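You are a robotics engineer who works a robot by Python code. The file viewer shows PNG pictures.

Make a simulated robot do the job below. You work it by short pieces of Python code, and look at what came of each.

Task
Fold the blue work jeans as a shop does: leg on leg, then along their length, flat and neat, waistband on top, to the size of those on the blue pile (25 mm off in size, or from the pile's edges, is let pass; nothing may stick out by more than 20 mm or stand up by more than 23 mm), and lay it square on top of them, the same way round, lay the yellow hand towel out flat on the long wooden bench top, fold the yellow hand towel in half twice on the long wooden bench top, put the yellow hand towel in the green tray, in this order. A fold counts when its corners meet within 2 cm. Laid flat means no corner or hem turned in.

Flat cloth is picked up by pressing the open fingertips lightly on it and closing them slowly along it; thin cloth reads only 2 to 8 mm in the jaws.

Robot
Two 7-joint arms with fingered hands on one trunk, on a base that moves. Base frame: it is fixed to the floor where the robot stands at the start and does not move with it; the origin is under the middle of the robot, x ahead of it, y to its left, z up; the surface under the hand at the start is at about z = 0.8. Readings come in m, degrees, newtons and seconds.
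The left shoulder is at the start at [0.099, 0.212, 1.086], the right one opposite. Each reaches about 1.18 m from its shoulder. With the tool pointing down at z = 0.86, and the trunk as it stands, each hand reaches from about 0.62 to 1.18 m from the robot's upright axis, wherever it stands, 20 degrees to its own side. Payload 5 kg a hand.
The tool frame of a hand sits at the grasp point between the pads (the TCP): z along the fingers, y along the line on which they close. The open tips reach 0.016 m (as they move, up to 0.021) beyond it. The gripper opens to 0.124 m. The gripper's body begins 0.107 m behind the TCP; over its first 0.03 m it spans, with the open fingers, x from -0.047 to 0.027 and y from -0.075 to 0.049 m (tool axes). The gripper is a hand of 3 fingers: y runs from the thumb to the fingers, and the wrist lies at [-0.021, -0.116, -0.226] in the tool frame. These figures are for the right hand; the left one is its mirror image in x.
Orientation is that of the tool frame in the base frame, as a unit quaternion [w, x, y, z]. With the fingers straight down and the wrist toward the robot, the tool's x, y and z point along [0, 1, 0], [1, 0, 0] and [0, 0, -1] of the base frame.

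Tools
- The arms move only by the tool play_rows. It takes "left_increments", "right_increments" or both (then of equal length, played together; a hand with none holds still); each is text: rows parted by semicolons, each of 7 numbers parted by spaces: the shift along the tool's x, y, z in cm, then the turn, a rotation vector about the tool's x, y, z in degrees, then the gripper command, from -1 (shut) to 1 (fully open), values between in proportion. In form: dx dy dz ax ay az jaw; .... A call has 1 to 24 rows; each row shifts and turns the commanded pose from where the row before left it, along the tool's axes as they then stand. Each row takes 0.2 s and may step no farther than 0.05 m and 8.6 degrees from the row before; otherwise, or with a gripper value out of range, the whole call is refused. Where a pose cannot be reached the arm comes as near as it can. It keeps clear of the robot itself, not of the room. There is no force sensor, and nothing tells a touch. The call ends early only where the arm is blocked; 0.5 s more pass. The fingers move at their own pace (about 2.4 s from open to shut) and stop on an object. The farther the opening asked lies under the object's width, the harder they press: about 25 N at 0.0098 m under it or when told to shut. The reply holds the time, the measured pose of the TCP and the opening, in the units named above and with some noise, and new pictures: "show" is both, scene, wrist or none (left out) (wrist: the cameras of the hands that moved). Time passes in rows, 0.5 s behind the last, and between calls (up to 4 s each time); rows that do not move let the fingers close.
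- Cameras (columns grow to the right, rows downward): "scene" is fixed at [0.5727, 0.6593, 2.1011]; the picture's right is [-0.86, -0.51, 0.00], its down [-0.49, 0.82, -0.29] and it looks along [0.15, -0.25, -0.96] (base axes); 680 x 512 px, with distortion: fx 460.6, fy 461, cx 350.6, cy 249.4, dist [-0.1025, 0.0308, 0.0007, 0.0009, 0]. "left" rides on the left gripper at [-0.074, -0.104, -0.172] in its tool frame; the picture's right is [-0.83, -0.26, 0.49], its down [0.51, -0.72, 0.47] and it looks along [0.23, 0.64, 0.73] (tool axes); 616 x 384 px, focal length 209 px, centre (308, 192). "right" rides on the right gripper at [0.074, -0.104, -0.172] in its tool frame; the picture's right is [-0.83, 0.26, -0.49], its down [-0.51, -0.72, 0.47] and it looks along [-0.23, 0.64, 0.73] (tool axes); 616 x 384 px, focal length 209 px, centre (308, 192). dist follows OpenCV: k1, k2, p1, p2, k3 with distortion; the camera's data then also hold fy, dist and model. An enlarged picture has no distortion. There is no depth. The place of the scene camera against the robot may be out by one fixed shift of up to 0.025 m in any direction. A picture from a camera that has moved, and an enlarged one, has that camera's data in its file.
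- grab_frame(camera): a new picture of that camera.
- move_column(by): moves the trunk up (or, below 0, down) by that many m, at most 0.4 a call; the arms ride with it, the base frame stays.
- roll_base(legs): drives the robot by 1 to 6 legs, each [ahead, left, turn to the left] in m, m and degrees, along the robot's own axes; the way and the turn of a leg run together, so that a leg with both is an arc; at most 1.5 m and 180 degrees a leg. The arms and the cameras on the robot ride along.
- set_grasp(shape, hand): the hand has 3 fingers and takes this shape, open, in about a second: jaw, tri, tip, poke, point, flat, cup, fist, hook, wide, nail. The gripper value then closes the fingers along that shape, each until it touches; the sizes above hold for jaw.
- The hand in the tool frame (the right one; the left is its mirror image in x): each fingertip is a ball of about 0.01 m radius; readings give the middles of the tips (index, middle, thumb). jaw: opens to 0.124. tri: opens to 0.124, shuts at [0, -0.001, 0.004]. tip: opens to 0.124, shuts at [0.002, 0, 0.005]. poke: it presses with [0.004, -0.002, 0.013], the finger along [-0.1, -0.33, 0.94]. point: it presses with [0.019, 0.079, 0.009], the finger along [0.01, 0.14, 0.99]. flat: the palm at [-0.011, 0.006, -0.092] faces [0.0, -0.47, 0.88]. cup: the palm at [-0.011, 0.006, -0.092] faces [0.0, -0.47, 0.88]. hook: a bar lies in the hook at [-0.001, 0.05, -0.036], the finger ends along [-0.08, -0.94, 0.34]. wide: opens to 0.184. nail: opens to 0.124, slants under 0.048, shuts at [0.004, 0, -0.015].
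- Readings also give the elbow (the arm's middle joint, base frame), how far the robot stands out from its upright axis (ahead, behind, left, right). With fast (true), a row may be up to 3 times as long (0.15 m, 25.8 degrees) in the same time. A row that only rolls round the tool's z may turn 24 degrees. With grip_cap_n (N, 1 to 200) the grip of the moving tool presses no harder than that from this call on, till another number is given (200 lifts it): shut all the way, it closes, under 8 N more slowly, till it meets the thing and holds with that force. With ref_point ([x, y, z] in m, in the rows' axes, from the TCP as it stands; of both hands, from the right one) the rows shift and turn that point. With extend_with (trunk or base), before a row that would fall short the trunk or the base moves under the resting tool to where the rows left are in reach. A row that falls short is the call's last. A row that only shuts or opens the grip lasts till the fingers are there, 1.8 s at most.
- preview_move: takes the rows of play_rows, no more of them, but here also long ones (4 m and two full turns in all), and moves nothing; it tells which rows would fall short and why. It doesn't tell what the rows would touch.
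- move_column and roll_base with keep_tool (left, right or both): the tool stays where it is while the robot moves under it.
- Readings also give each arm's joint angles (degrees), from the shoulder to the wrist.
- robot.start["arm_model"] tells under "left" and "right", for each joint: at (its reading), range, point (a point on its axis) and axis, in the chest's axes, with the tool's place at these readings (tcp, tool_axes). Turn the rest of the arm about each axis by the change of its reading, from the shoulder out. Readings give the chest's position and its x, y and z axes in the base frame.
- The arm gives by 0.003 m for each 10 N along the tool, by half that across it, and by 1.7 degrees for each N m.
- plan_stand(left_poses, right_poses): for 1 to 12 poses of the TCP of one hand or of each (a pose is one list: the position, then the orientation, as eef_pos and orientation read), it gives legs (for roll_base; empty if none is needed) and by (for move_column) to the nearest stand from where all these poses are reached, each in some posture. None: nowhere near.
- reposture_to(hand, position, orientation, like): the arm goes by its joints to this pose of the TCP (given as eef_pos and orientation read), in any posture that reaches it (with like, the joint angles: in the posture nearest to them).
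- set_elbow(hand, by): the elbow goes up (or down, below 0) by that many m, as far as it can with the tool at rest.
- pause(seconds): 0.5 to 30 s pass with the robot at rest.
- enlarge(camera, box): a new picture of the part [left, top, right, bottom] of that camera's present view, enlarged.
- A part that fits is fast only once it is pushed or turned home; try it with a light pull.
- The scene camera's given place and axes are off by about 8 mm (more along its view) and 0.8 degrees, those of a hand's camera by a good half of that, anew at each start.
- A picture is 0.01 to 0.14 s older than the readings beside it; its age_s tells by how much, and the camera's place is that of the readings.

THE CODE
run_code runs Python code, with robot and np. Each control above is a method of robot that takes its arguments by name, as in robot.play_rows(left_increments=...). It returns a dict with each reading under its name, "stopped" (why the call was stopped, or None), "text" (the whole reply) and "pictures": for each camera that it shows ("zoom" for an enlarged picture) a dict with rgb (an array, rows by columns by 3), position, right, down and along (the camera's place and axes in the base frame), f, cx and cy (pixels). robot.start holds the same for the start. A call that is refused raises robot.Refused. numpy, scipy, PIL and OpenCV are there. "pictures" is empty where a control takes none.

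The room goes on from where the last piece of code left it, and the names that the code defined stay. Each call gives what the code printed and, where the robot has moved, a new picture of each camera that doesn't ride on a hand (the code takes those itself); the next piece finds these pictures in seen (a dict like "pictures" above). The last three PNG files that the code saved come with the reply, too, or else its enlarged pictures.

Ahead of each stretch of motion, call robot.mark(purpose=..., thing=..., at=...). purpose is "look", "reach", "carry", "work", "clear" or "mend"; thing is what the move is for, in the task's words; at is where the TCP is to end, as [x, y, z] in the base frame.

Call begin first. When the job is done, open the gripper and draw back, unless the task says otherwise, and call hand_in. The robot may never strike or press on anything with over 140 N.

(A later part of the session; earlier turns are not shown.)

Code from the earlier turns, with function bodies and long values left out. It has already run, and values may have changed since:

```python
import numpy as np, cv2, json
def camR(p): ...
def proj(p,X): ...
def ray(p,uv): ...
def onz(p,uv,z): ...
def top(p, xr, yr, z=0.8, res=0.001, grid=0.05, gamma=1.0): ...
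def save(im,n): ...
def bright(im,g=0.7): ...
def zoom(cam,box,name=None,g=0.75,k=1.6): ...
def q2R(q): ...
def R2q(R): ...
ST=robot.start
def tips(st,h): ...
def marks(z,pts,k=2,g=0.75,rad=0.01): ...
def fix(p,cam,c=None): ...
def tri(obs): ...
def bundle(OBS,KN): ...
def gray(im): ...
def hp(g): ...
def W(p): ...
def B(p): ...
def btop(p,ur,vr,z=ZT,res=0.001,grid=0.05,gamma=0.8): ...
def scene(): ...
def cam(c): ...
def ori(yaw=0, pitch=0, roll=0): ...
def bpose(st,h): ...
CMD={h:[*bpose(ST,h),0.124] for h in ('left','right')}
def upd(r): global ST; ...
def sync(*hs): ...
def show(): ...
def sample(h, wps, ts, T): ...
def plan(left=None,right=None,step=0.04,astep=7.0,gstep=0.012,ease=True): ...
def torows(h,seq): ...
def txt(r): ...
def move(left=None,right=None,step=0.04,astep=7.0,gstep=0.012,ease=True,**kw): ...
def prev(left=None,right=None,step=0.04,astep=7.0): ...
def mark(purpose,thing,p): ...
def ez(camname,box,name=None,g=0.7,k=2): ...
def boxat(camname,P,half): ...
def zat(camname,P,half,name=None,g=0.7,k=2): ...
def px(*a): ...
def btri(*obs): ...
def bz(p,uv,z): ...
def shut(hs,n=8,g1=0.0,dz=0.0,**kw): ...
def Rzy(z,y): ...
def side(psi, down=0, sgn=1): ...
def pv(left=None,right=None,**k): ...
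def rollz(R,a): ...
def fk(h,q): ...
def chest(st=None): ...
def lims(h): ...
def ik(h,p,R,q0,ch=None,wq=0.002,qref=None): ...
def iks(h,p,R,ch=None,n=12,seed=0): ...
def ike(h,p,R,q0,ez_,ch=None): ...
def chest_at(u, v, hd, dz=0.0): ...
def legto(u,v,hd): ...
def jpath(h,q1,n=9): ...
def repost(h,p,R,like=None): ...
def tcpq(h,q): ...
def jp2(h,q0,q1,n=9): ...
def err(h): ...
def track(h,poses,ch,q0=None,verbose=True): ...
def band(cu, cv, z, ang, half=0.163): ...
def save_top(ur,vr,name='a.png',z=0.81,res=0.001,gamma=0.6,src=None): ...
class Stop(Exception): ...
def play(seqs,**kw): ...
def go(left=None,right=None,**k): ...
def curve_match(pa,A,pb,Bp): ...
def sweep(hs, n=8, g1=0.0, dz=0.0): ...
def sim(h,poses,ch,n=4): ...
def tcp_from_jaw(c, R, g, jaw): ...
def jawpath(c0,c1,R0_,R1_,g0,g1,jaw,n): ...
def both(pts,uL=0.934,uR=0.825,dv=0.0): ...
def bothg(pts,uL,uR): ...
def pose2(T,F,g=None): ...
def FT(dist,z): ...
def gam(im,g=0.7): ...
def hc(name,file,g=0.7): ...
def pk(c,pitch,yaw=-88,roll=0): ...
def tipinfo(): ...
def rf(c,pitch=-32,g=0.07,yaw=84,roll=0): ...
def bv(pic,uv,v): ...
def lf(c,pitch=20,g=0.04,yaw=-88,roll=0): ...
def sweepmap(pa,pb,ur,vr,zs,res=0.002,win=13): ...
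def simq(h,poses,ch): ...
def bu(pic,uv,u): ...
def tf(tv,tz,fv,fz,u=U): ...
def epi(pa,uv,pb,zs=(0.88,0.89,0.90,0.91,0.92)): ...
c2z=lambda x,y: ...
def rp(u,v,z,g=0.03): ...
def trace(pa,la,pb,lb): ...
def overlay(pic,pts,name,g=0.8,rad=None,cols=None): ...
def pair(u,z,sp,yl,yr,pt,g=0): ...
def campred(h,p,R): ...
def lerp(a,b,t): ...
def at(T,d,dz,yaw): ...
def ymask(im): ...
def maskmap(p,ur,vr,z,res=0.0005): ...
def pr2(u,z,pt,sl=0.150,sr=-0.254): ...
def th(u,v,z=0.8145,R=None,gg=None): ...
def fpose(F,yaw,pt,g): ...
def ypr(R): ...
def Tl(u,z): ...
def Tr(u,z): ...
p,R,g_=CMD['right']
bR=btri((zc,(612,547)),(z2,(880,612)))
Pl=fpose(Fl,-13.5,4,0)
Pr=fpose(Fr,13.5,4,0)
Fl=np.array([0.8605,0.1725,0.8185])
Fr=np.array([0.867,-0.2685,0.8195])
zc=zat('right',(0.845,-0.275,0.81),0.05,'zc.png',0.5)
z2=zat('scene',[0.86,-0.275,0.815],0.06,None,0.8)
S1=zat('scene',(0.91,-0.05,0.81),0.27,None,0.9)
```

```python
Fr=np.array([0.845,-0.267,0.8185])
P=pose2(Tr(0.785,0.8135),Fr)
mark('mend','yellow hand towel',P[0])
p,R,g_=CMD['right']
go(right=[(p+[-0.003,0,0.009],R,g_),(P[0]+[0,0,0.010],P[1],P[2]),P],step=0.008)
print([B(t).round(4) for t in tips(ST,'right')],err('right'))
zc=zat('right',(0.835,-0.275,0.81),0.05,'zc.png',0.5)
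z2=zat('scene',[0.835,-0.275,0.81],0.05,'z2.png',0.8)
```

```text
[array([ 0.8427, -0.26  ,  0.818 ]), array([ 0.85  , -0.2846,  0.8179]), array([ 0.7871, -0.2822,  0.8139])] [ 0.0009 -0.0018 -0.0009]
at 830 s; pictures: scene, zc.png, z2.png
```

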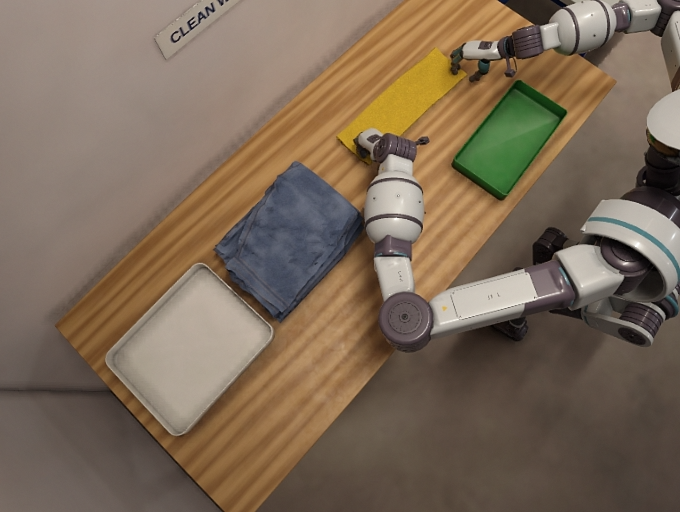

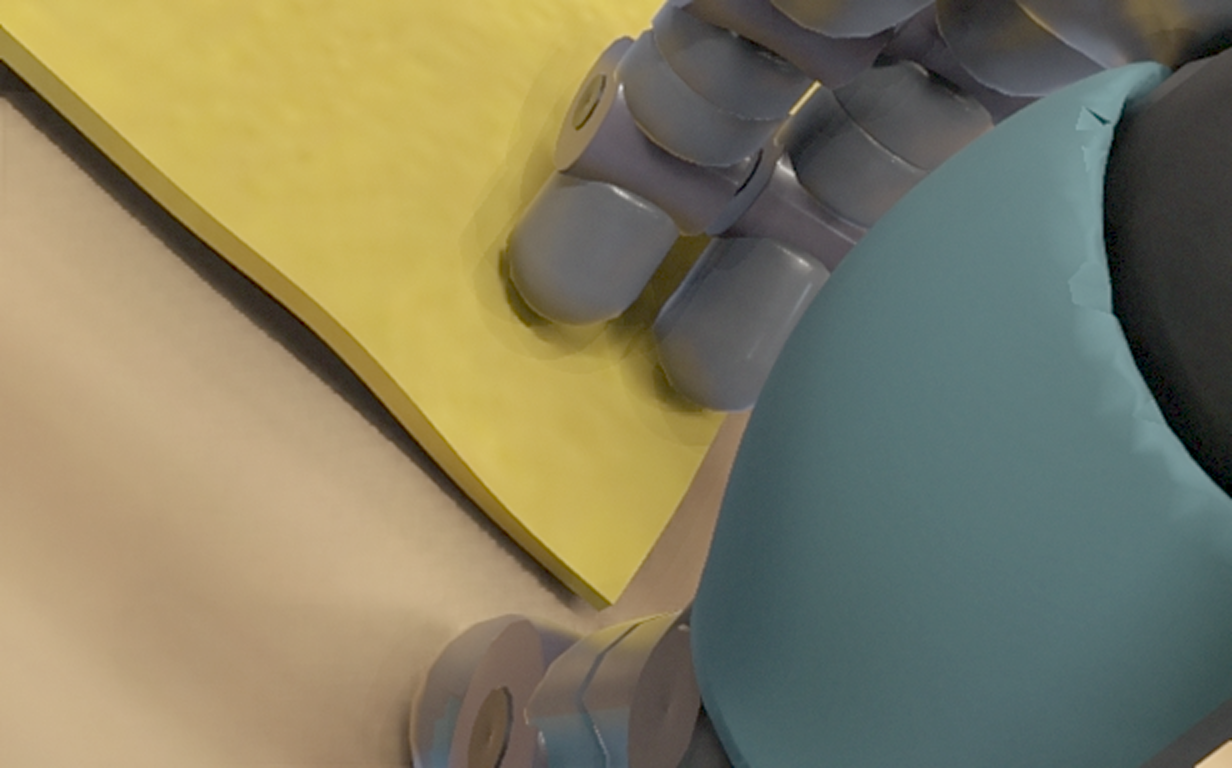

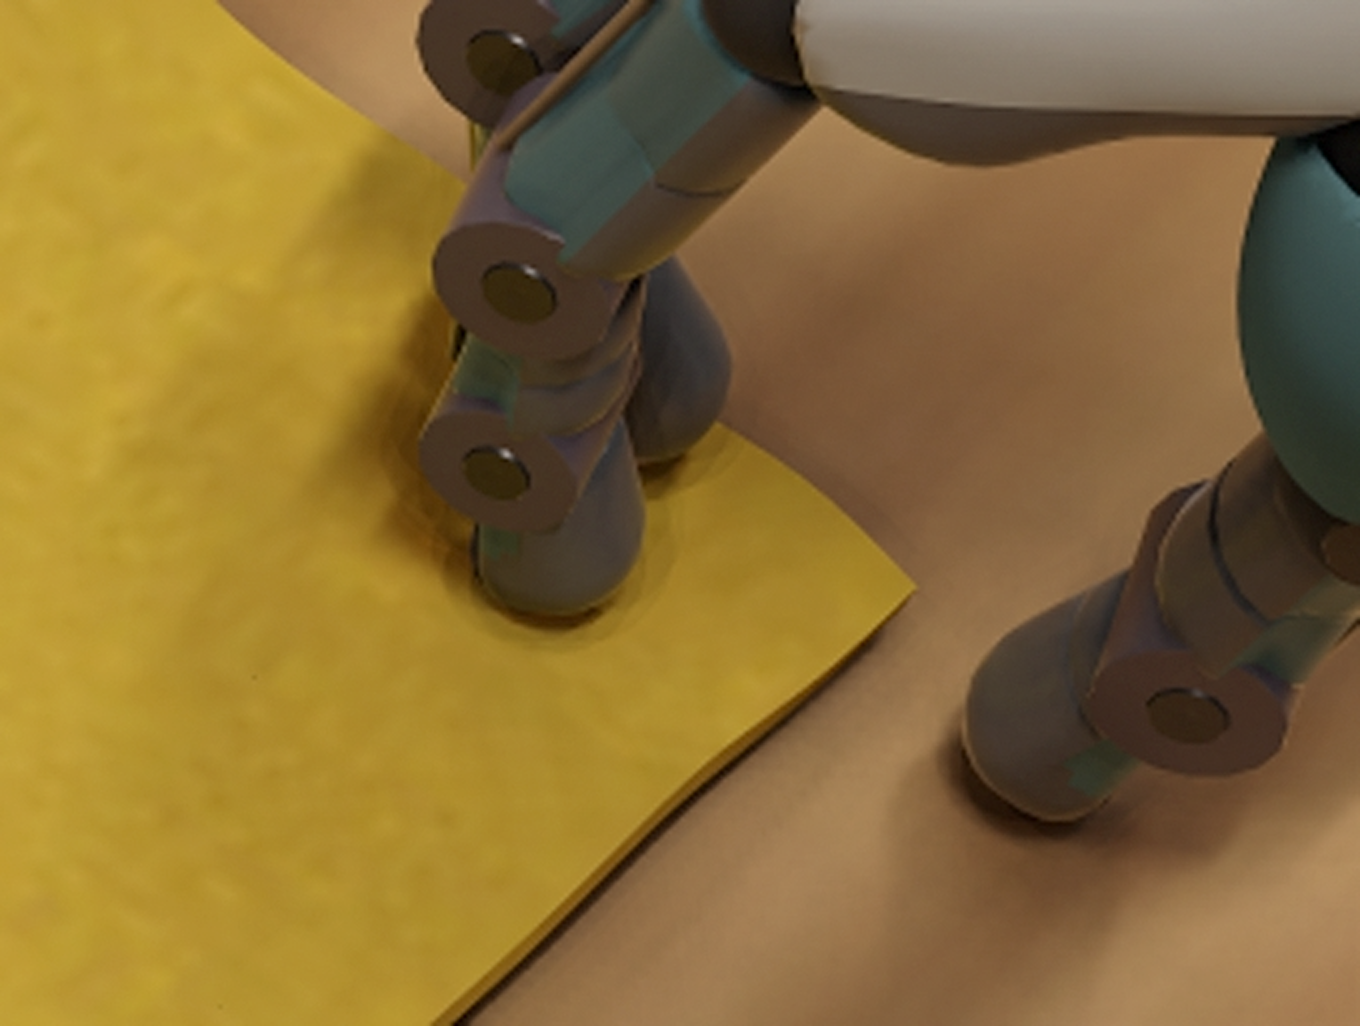

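```python
print('corner',btri((zc,(612,603)),(z2,(915,587))))
trace(zc,[(545,540),(490,480),(435,425),(380,360),(320,305),(250,250),(170,180)],z2,[(915,587),(860,635),(800,688),(735,740),(670,795),(600,862),(520,938),(430,1020)])
print([B(t).round(4) for t in tips(ST,'right')], [(2*proj(z2,t)).round(0) for t in tips(ST,'right')],[(2*proj(zc,t)).round(0) for t in tips(ST,'right')])
```

```text
corner (array([ 0.8105, -0.2885,  0.808 ]), [array([13., -4.]), array([-1., 15.])])
(545, 540) [ 0.8152 -0.2783  0.8007] 1.0 [813. 677.]
(490, 480) [ 0.8157 -0.2679  0.8022] 1.0 [758. 721.]
(435, 425) [ 0.8165 -0.2583  0.8025] 1.0 [702. 768.]
(380, 360) [ 0.8162 -0.2475  0.8059] 1.0 [655. 809.]
(320, 305) [ 0.816  -0.2375  0.807 ] 1.0 [605. 857.]
(250, 250) [ 0.817  -0.2266  0.8052] 1.0 [537. 922.]
(170, 180) [ 0.8183 -0.2135  0.8038] 2.0 [456. 997.]
[array([ 0.8427, -0.26  ,  0.818 ]), array([ 0.85  , -0.2846,  0.8179]), array([ 0.7871, -0.2822,  0.8139])] [array([563., 541.]), array([643., 373.]), array([1055.,  716.])] [array([591., 247.]), array([751., 332.]), array([532., 705.])]
at 830 s; pictures: none, as the robot has not moved
```

```python
Fr=np.array([0.845,-0.267,0.8158])
go(right=[pose2(Tr(0.785,0.8135)+[0,0.006,0],Fr)],step=0.002,astep=2)
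print([B(t).round(4) for t in tips(ST,'right')],err('right'))
zc=zat('right',(0.835,-0.275,0.81),0.05,'zc.png',0.5)
z2=zat('scene',[0.835,-0.275,0.81],0.05,'z2.png',0.8)
```

```text
[array([ 0.8435, -0.2591,  0.8154]), array([ 0.8487, -0.2836,  0.8162]), array([ 0.7864, -0.2758,  0.8115])] [ 0.0016 -0.0007 -0.0004]
at 831 s; pictures: scene, zc.png, z2.png
```

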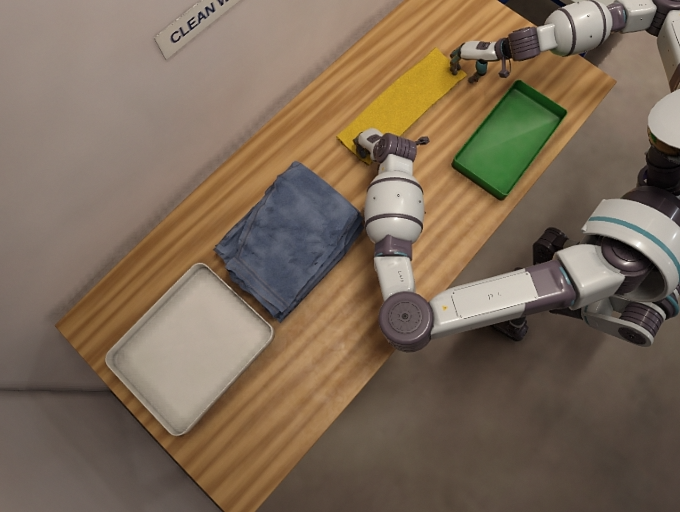

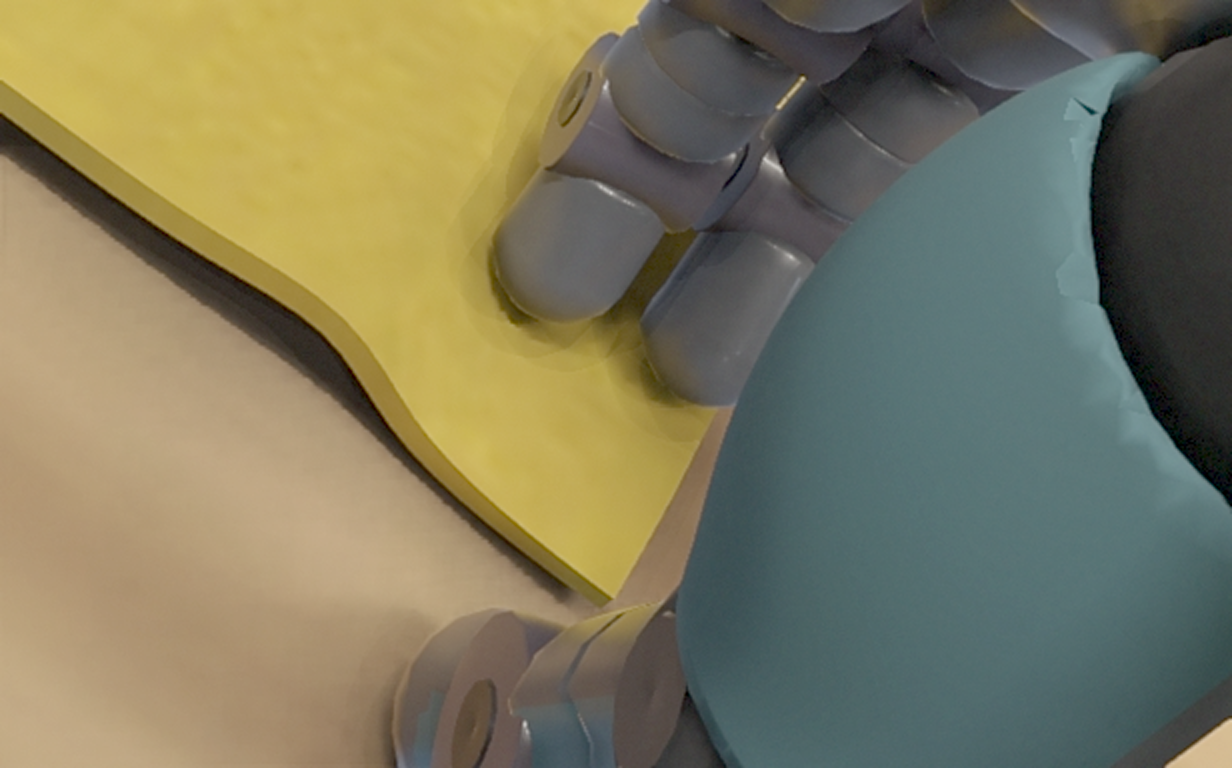

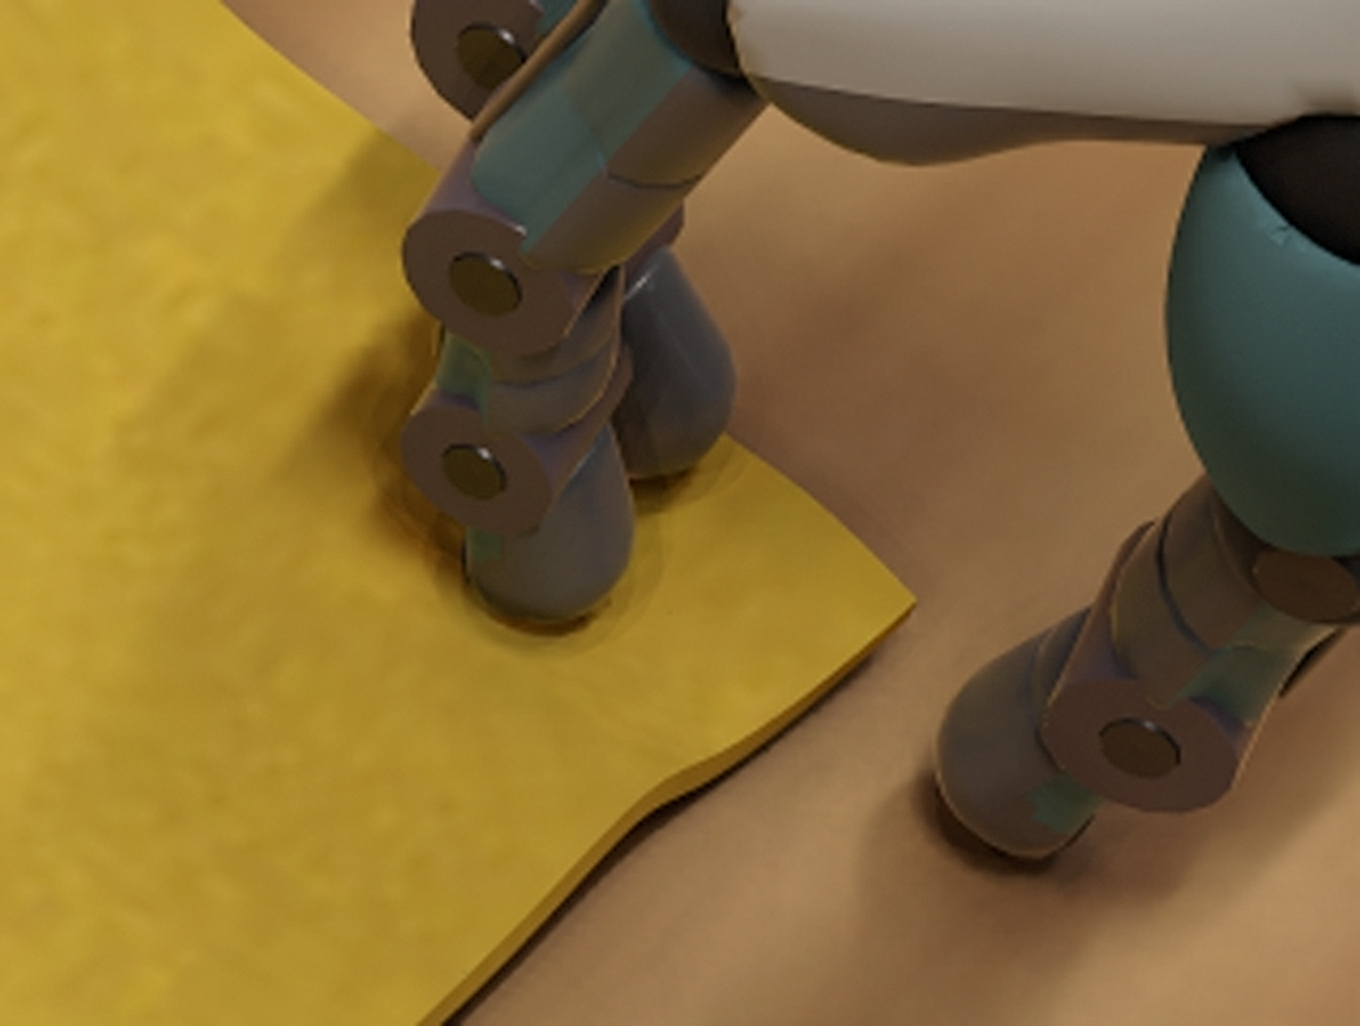

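```python
def ipose(I,T,roll=0,h='right'):
    # pose from index ball and thumb ball centres
    from scipy.optimize import least_squares
    s=1 if h=='right' else -1
    I=np.array(I,float); T=np.array(T,float)
    def f(x):
        R=ori(x[0],x[1],roll); d=R@np.array([0.008*s,x[2]+0.020,0.002]); return (d-(I-T))*1000
    d=I-T; x=least_squares(f,[np.degrees(np.arctan2(d[1],d[0])),0,np.linalg.norm(d)-0.02],x_scale=[10,10,0.01]).x
    R=ori(x[0],x[1],roll); return (I-R@np.array([0.008*s,x[2]/2+0.0095,0.005]),R,max(x[2],0))
def tipsof(P,h='right'):
    s=1 if h=='right' else -1
    p,R,g=P; return [(p+R@np.array(a)).round(4) for a in ([0.008*s,g/2+0.0095,0.005],[-0.016*s,g/2+0.010,0.005],[0,-g/2-0.0105,0.003])]
print(tipsof(CMD['right']),CMD['right'][2])
I=tipsof(CMD['right'])[0]
for roll in (-10,10):
    P=ipose(I,[0.790,-0.240,0.8135],roll); print(roll,ypr(P[1]),P[2],tipsof(P))
    print(simq('right',[(P[0],P[1])],chest())[0])
trace(zc,[(490,480),(435,425),(385,365),(340,310),(290,275),(230,243),(170,200)],z2,[(915,600),(860,645),(800,697),(735,745),(690,768),(650,792),(600,845),(520,925),(430,1010)])
```

```text
[array([ 0.843 , -0.2592,  0.8157]), array([ 0.8468, -0.2829,  0.8158]), array([ 0.7849, -0.2754,  0.8135])] 0.039737550164622146
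-10 (np.float64(-27.6), np.float64(5.7), array([ 0.47,  0.86, -0.17])) 0.03580752637413696 [array([ 0.843 , -0.2592,  0.8157]), array([ 0.8321, -0.2802,  0.8199]), array([ 0.79  , -0.24  ,  0.8135])]
   r [ 0.82 -0.25  0.82] [ 131.   40. -122.  115.   47.  -86.  110.] e 0.000 m 24 elb [ 0.56 -0.54  1.23] wr [ 0.7  -0.17  1.03]

10 (np.float64(-28.3), np.float64(2.9), array([0.46, 0.87, 0.17])) 0.03580752637413698 [array([ 0.843 , -0.2592,  0.8157]), array([ 0.8324, -0.2803,  0.8116]), array([ 0.79  , -0.24  ,  0.8135])]
   r [ 0.81 -0.25  0.82] [ 133.   49. -126.  120.   39.  -68.  121.] e 0.000 m 21 elb [ 0.51 -0.61  1.23] wr [ 0.67 -0.25  1.03]

(490, 480) [ 0.8129 -0.2644  0.8086] 0.0 [772. 718.]
(435, 425) [ 0.815  -0.2553  0.8083] 1.0 [709. 758.]
(385, 365) [ 0.8169 -0.246   0.8096] 0.0 [650. 792.]
(340, 310) [ 0.8148 -0.2369  0.8162] 1.0 [629. 815.]
(290, 275) [ 0.815  -0.2298  0.8157] 1.0 [589. 856.]
(230, 243) [ 0.8158 -0.2222  0.8131] 2.4 [537. 908.]
(170, 200) [ 0.8167 -0.2136  0.8115] 1.0 [481. 961.]
at 831 s; pictures: none, as the robot has not moved
```

```python
Fr=np.array([0.845,-0.231,0.8165])
def Tr(u,z): return np.array([u,Fr[1]-(Fr[0]-u)*0.1,z])
P=pose2(Tr(0.788,0.8135),Fr); p,R,g_=CMD['right']
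go(right=[(p+[0,0.002,0.010],R,g_),(P[0]+[0,-0.002,0.011],P[1],P[2]),P],step=0.009)
print([B(t).round(4) for t in tips(ST,'right')],err('right'))
zc=zat('right',(0.835,-0.245,0.81),0.05,'zc.png',0.5)
z2=zat('scene',[0.835,-0.25,0.81],0.05,'z2.png',0.8)
```

```text
[array([ 0.8463, -0.2229,  0.8174]), array([ 0.8487, -0.2478,  0.8172]), array([ 0.7894, -0.2383,  0.8128])] [ 0.0021 -0.0006  0.0004]
at 834 s; pictures: scene, zc.png, z2.png
```

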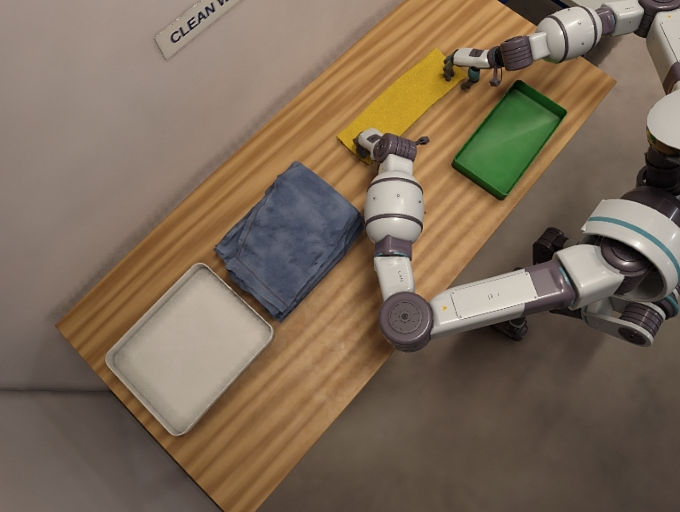

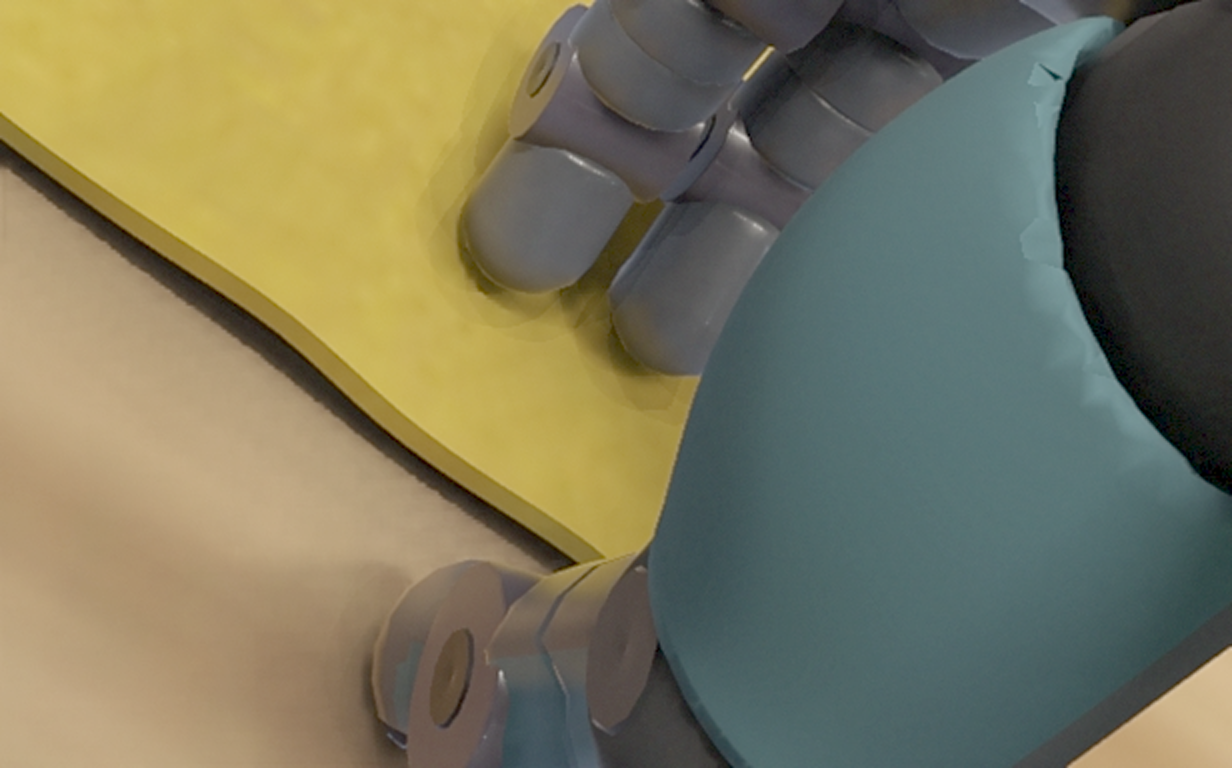

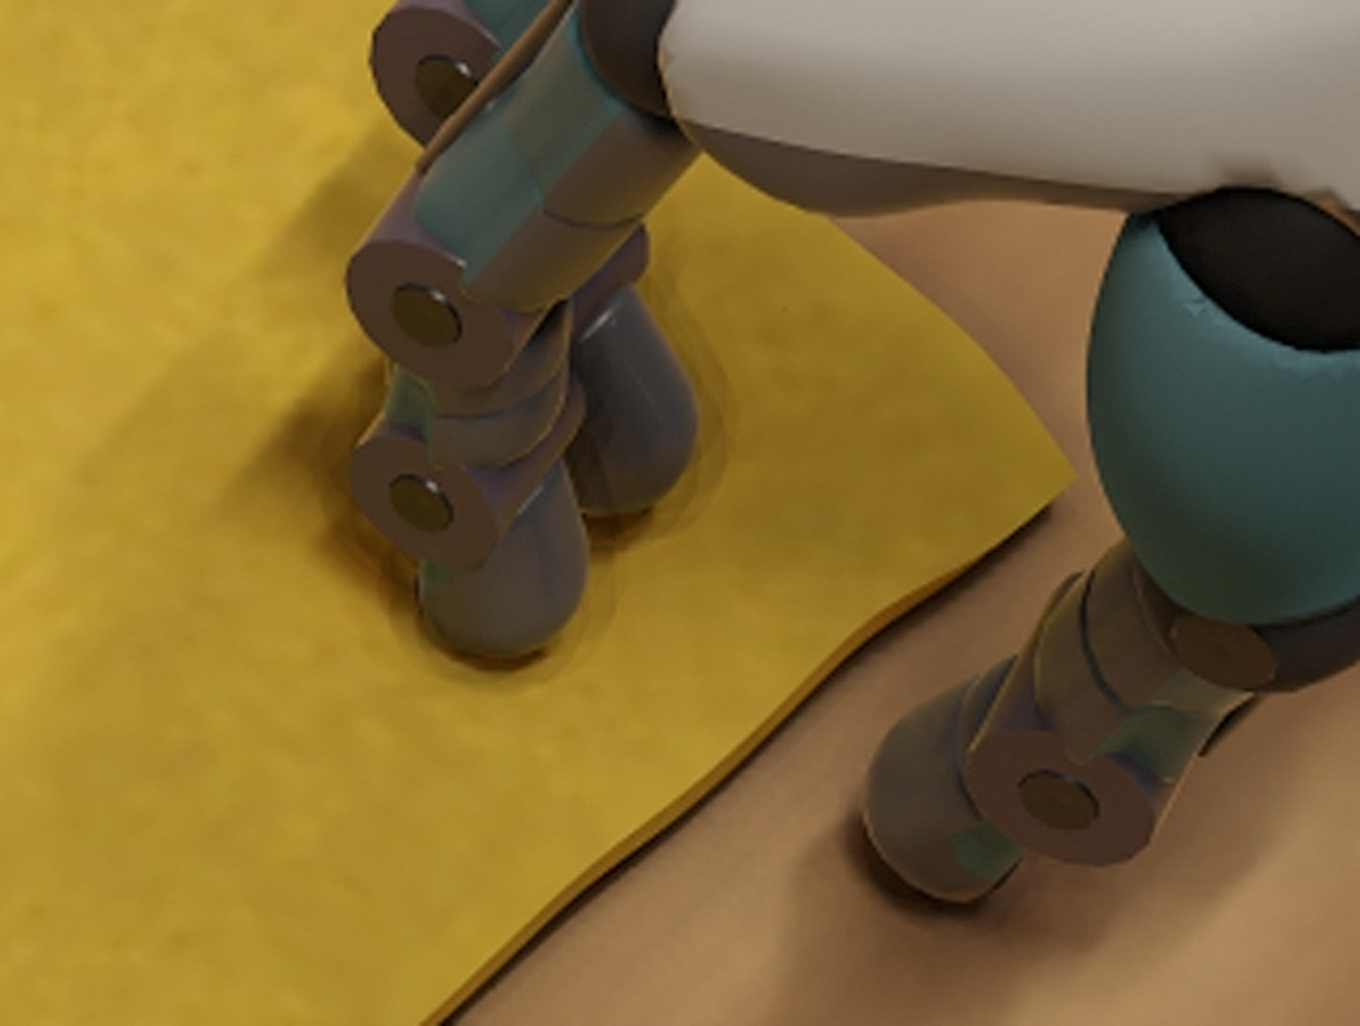

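```python
Fr=np.array([0.845,-0.231,0.8138])
go(right=[pose2(Tr(0.788,0.8132),Fr)],step=0.002,astep=2)
print([B(t).round(4) for t in tips(ST,'right')],err('right'))
zc=zat('right',(0.835,-0.245,0.81),0.05,'zc.png',0.5)
z2=zat('scene',[0.835,-0.25,0.81],0.05,'z2.png',0.8)
```

```text
[array([ 0.846 , -0.2227,  0.8164]), array([ 0.8485, -0.2475,  0.8162]), array([ 0.7891, -0.2382,  0.8137])] [ 0.0018 -0.0005  0.0018]
at 834 s; pictures: scene, zc.png, z2.png
```

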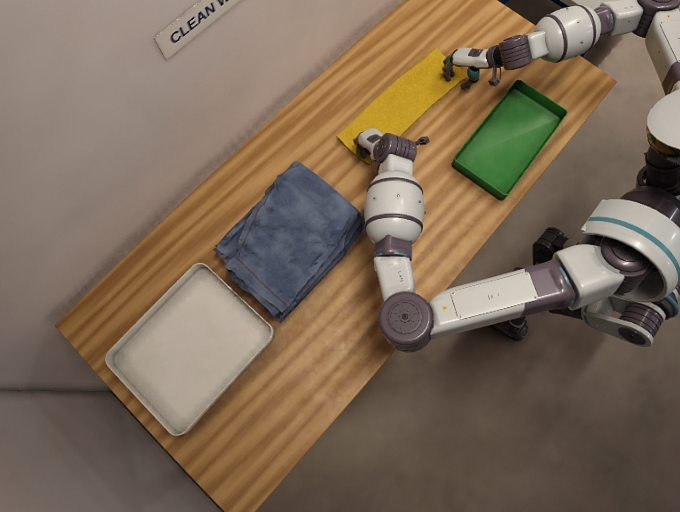

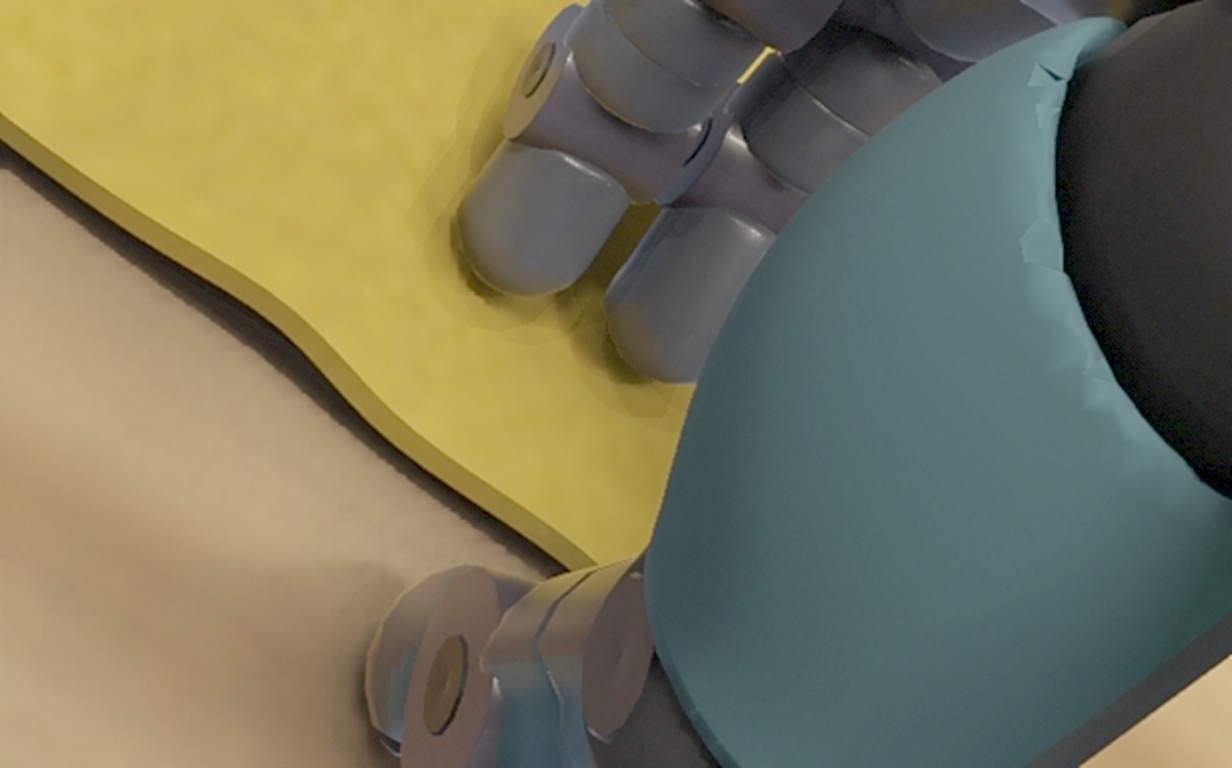

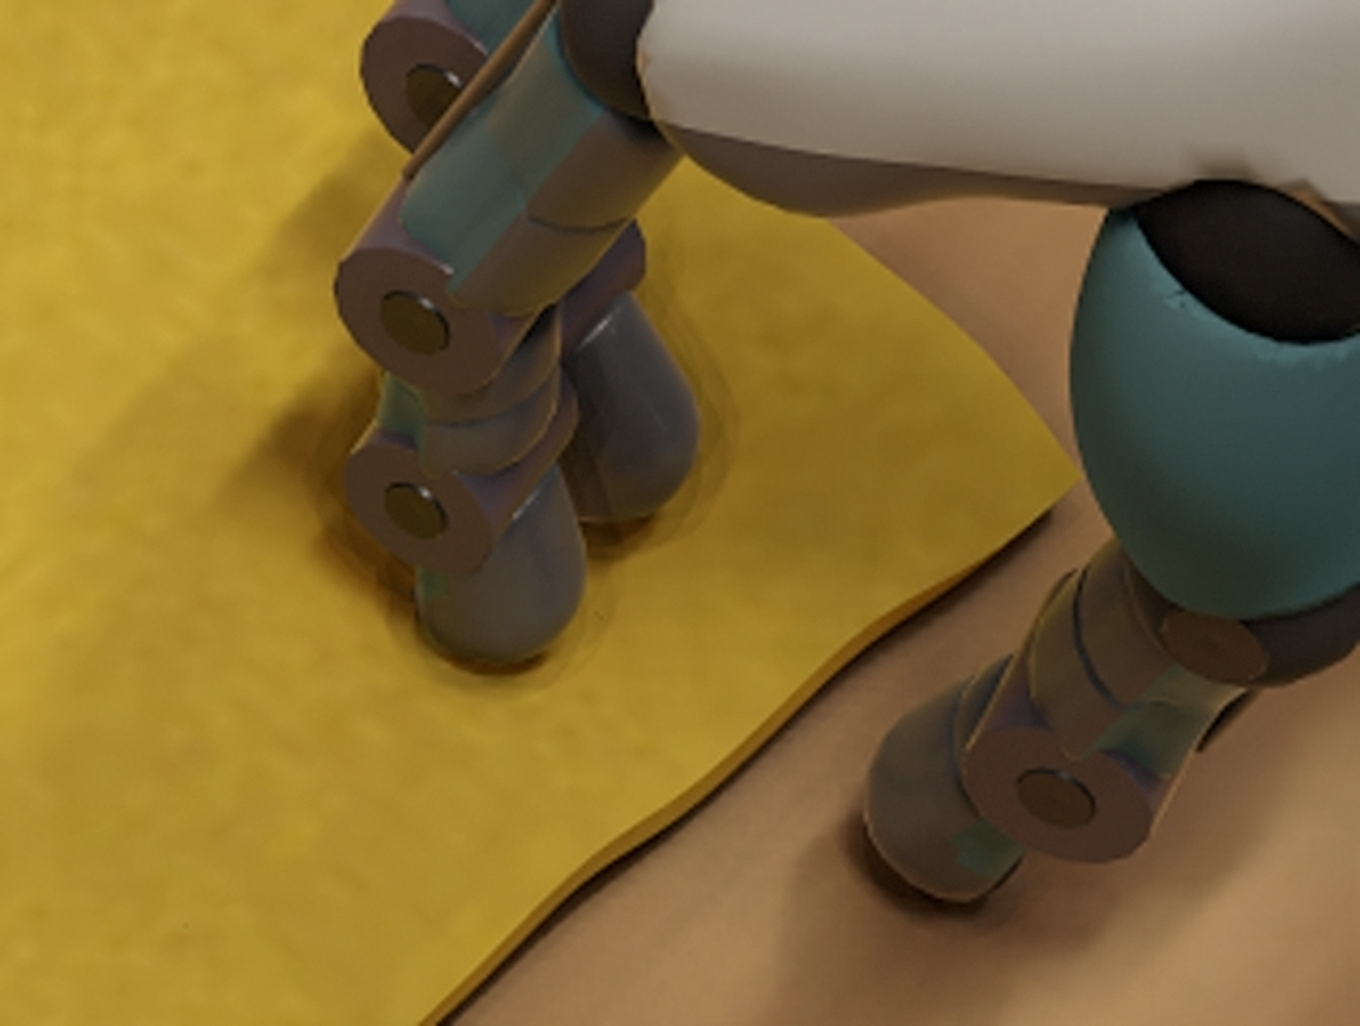

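```python
Fr=np.array([0.845,-0.231,0.8155])
go(right=[pose2(Tr(0.794,0.8108),Fr),pose2(Tr(0.801,0.8112),Fr),pose2(Tr(0.805,0.8145),Fr)],step=0.003,gstep=0.004,astep=2)
print([B(t).round(4) for t in tips(ST,'right')],err('right')); show()
zc=zat('right',(0.835,-0.245,0.81),0.05,'zc.png',0.5)
z2=zat('scene',[0.835,-0.25,0.81],0.05,'z2.png',0.8)
```

```text
[array([ 0.8393, -0.2238,  0.8148]), array([ 0.8441, -0.2481,  0.8147]), array([ 0.8146, -0.2335,  0.814 ])] [ 0.0023 -0.0006 -0.0016]
left p [0.827  0.1809 0.827 ] err [0.2 0.3 1.7] ang 0.4 open 0.05 q [103.9, 58.8, -83.6, 111.5, 54.6, -59.5, 46.0] elb [0.44 0.55 1.1 ]
right p [ 0.827  -0.2337  0.8174] err [ 2.3 -0.6 -1.6] ang 0.4 open 0.0148 q [102.3, 56.2, -85.8, 117.4, 37.2, -64.2, 67.3] elb [ 0.46 -0.64  1.09]
base [ 0.0916 -0.0534] 0.7000000000000011 trunk [-0.374, 0.189] t 836.3 stopped None
at 837 s; pictures: scene, zc.png, z2.png
```

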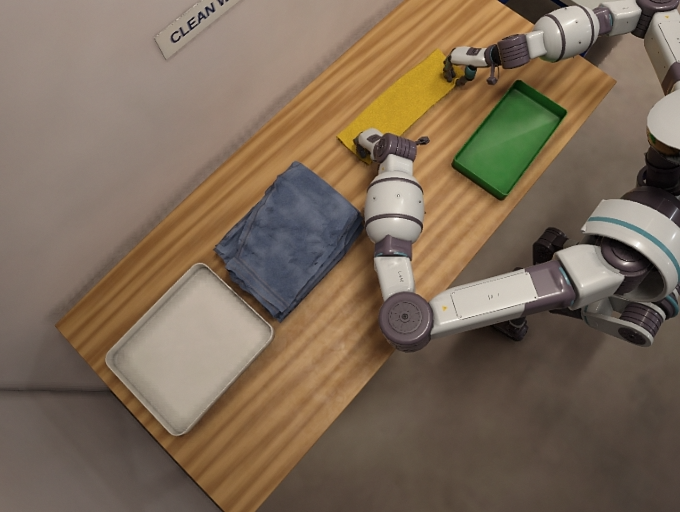

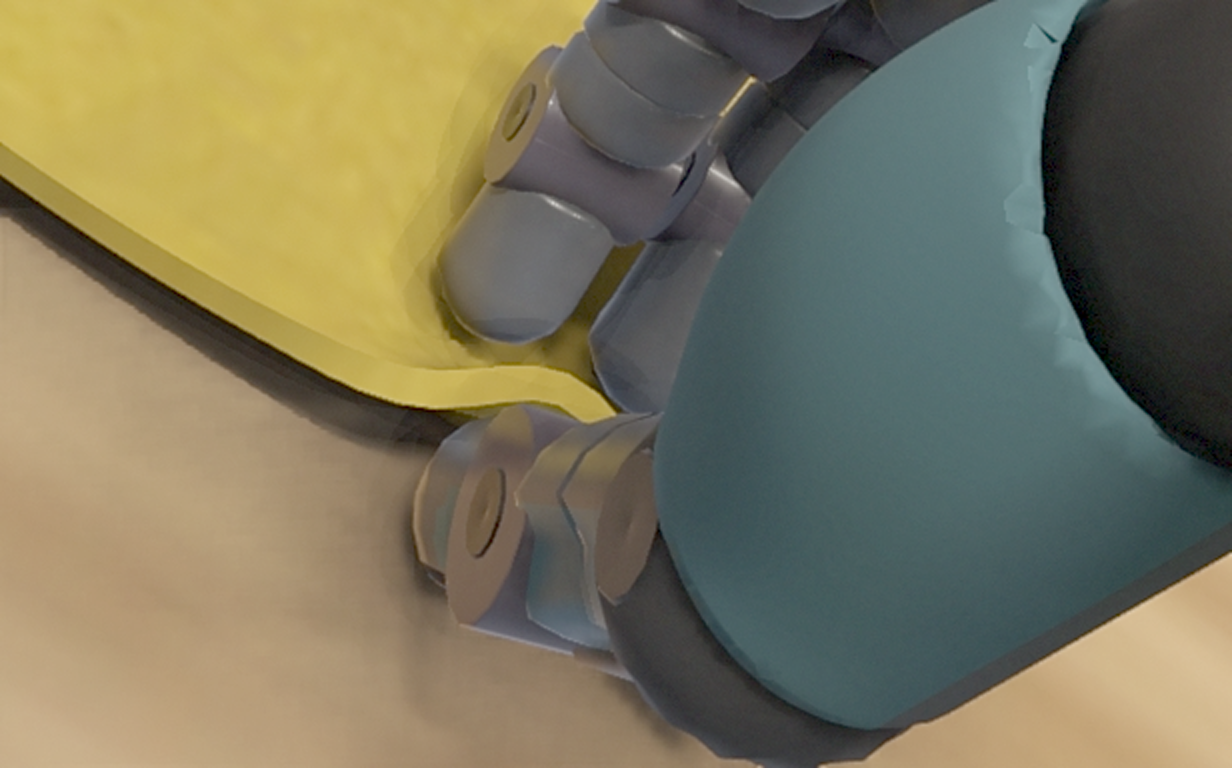

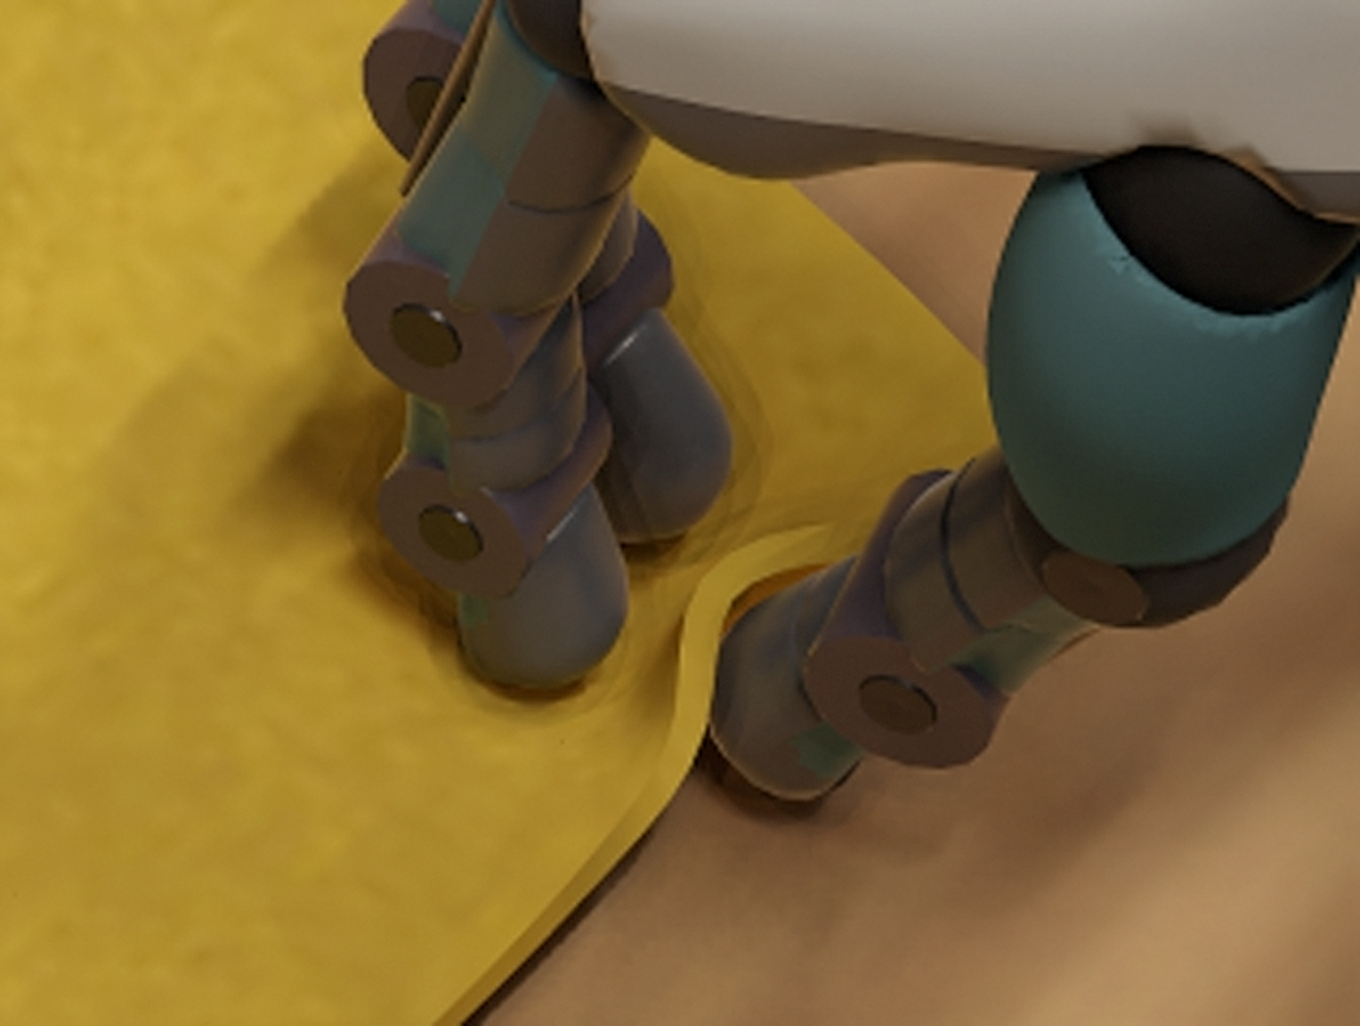

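```python
go(right=[pose2([0.8135,-0.234,0.8165],[0.853,-0.232,0.826]),pose2([0.820,-0.238,0.8195],[0.88,-0.241,0.834]),pose2([0.835,-0.246,0.8195],[0.925,-0.254,0.836])],step=0.005,gstep=0.008,astep=3)
print([B(t).round(4) for t in tips(ST,'right')],err('right')); show()
zc=zat('right',(0.845,-0.245,0.81),0.06,'zc.png',0.5)
z2=zat('scene',[0.87,-0.25,0.81],0.08,'z2.png',0.8)
```

```text
[array([ 0.927 , -0.2464,  0.8347]), array([ 0.9239, -0.2706,  0.834 ]), array([ 0.8349, -0.2474,  0.8168])] [ 0.0018 -0.0008 -0.0021]
left p [0.8273 0.1806 0.8267] err [0.5 0.  1.4] ang 0.4 open 0.0488 q [103.6, 58.7, -83.7, 111.4, 54.4, -59.3, 46.1] elb [0.43 0.55 1.1 ]
right p [ 0.881  -0.2508  0.8296] err [ 1.8 -0.8 -2.1] ang 0.4 open 0.0692 q [100.6, 53.2, -83.9, 113.2, 27.2, -68.9, 76.7] elb [ 0.48 -0.62  1.07]
base [ 0.0916 -0.0535] 0.7000000000000011 trunk [-0.374, 0.189] t 840.6 stopped None
at 841 s; pictures: scene, zc.png, z2.png
```

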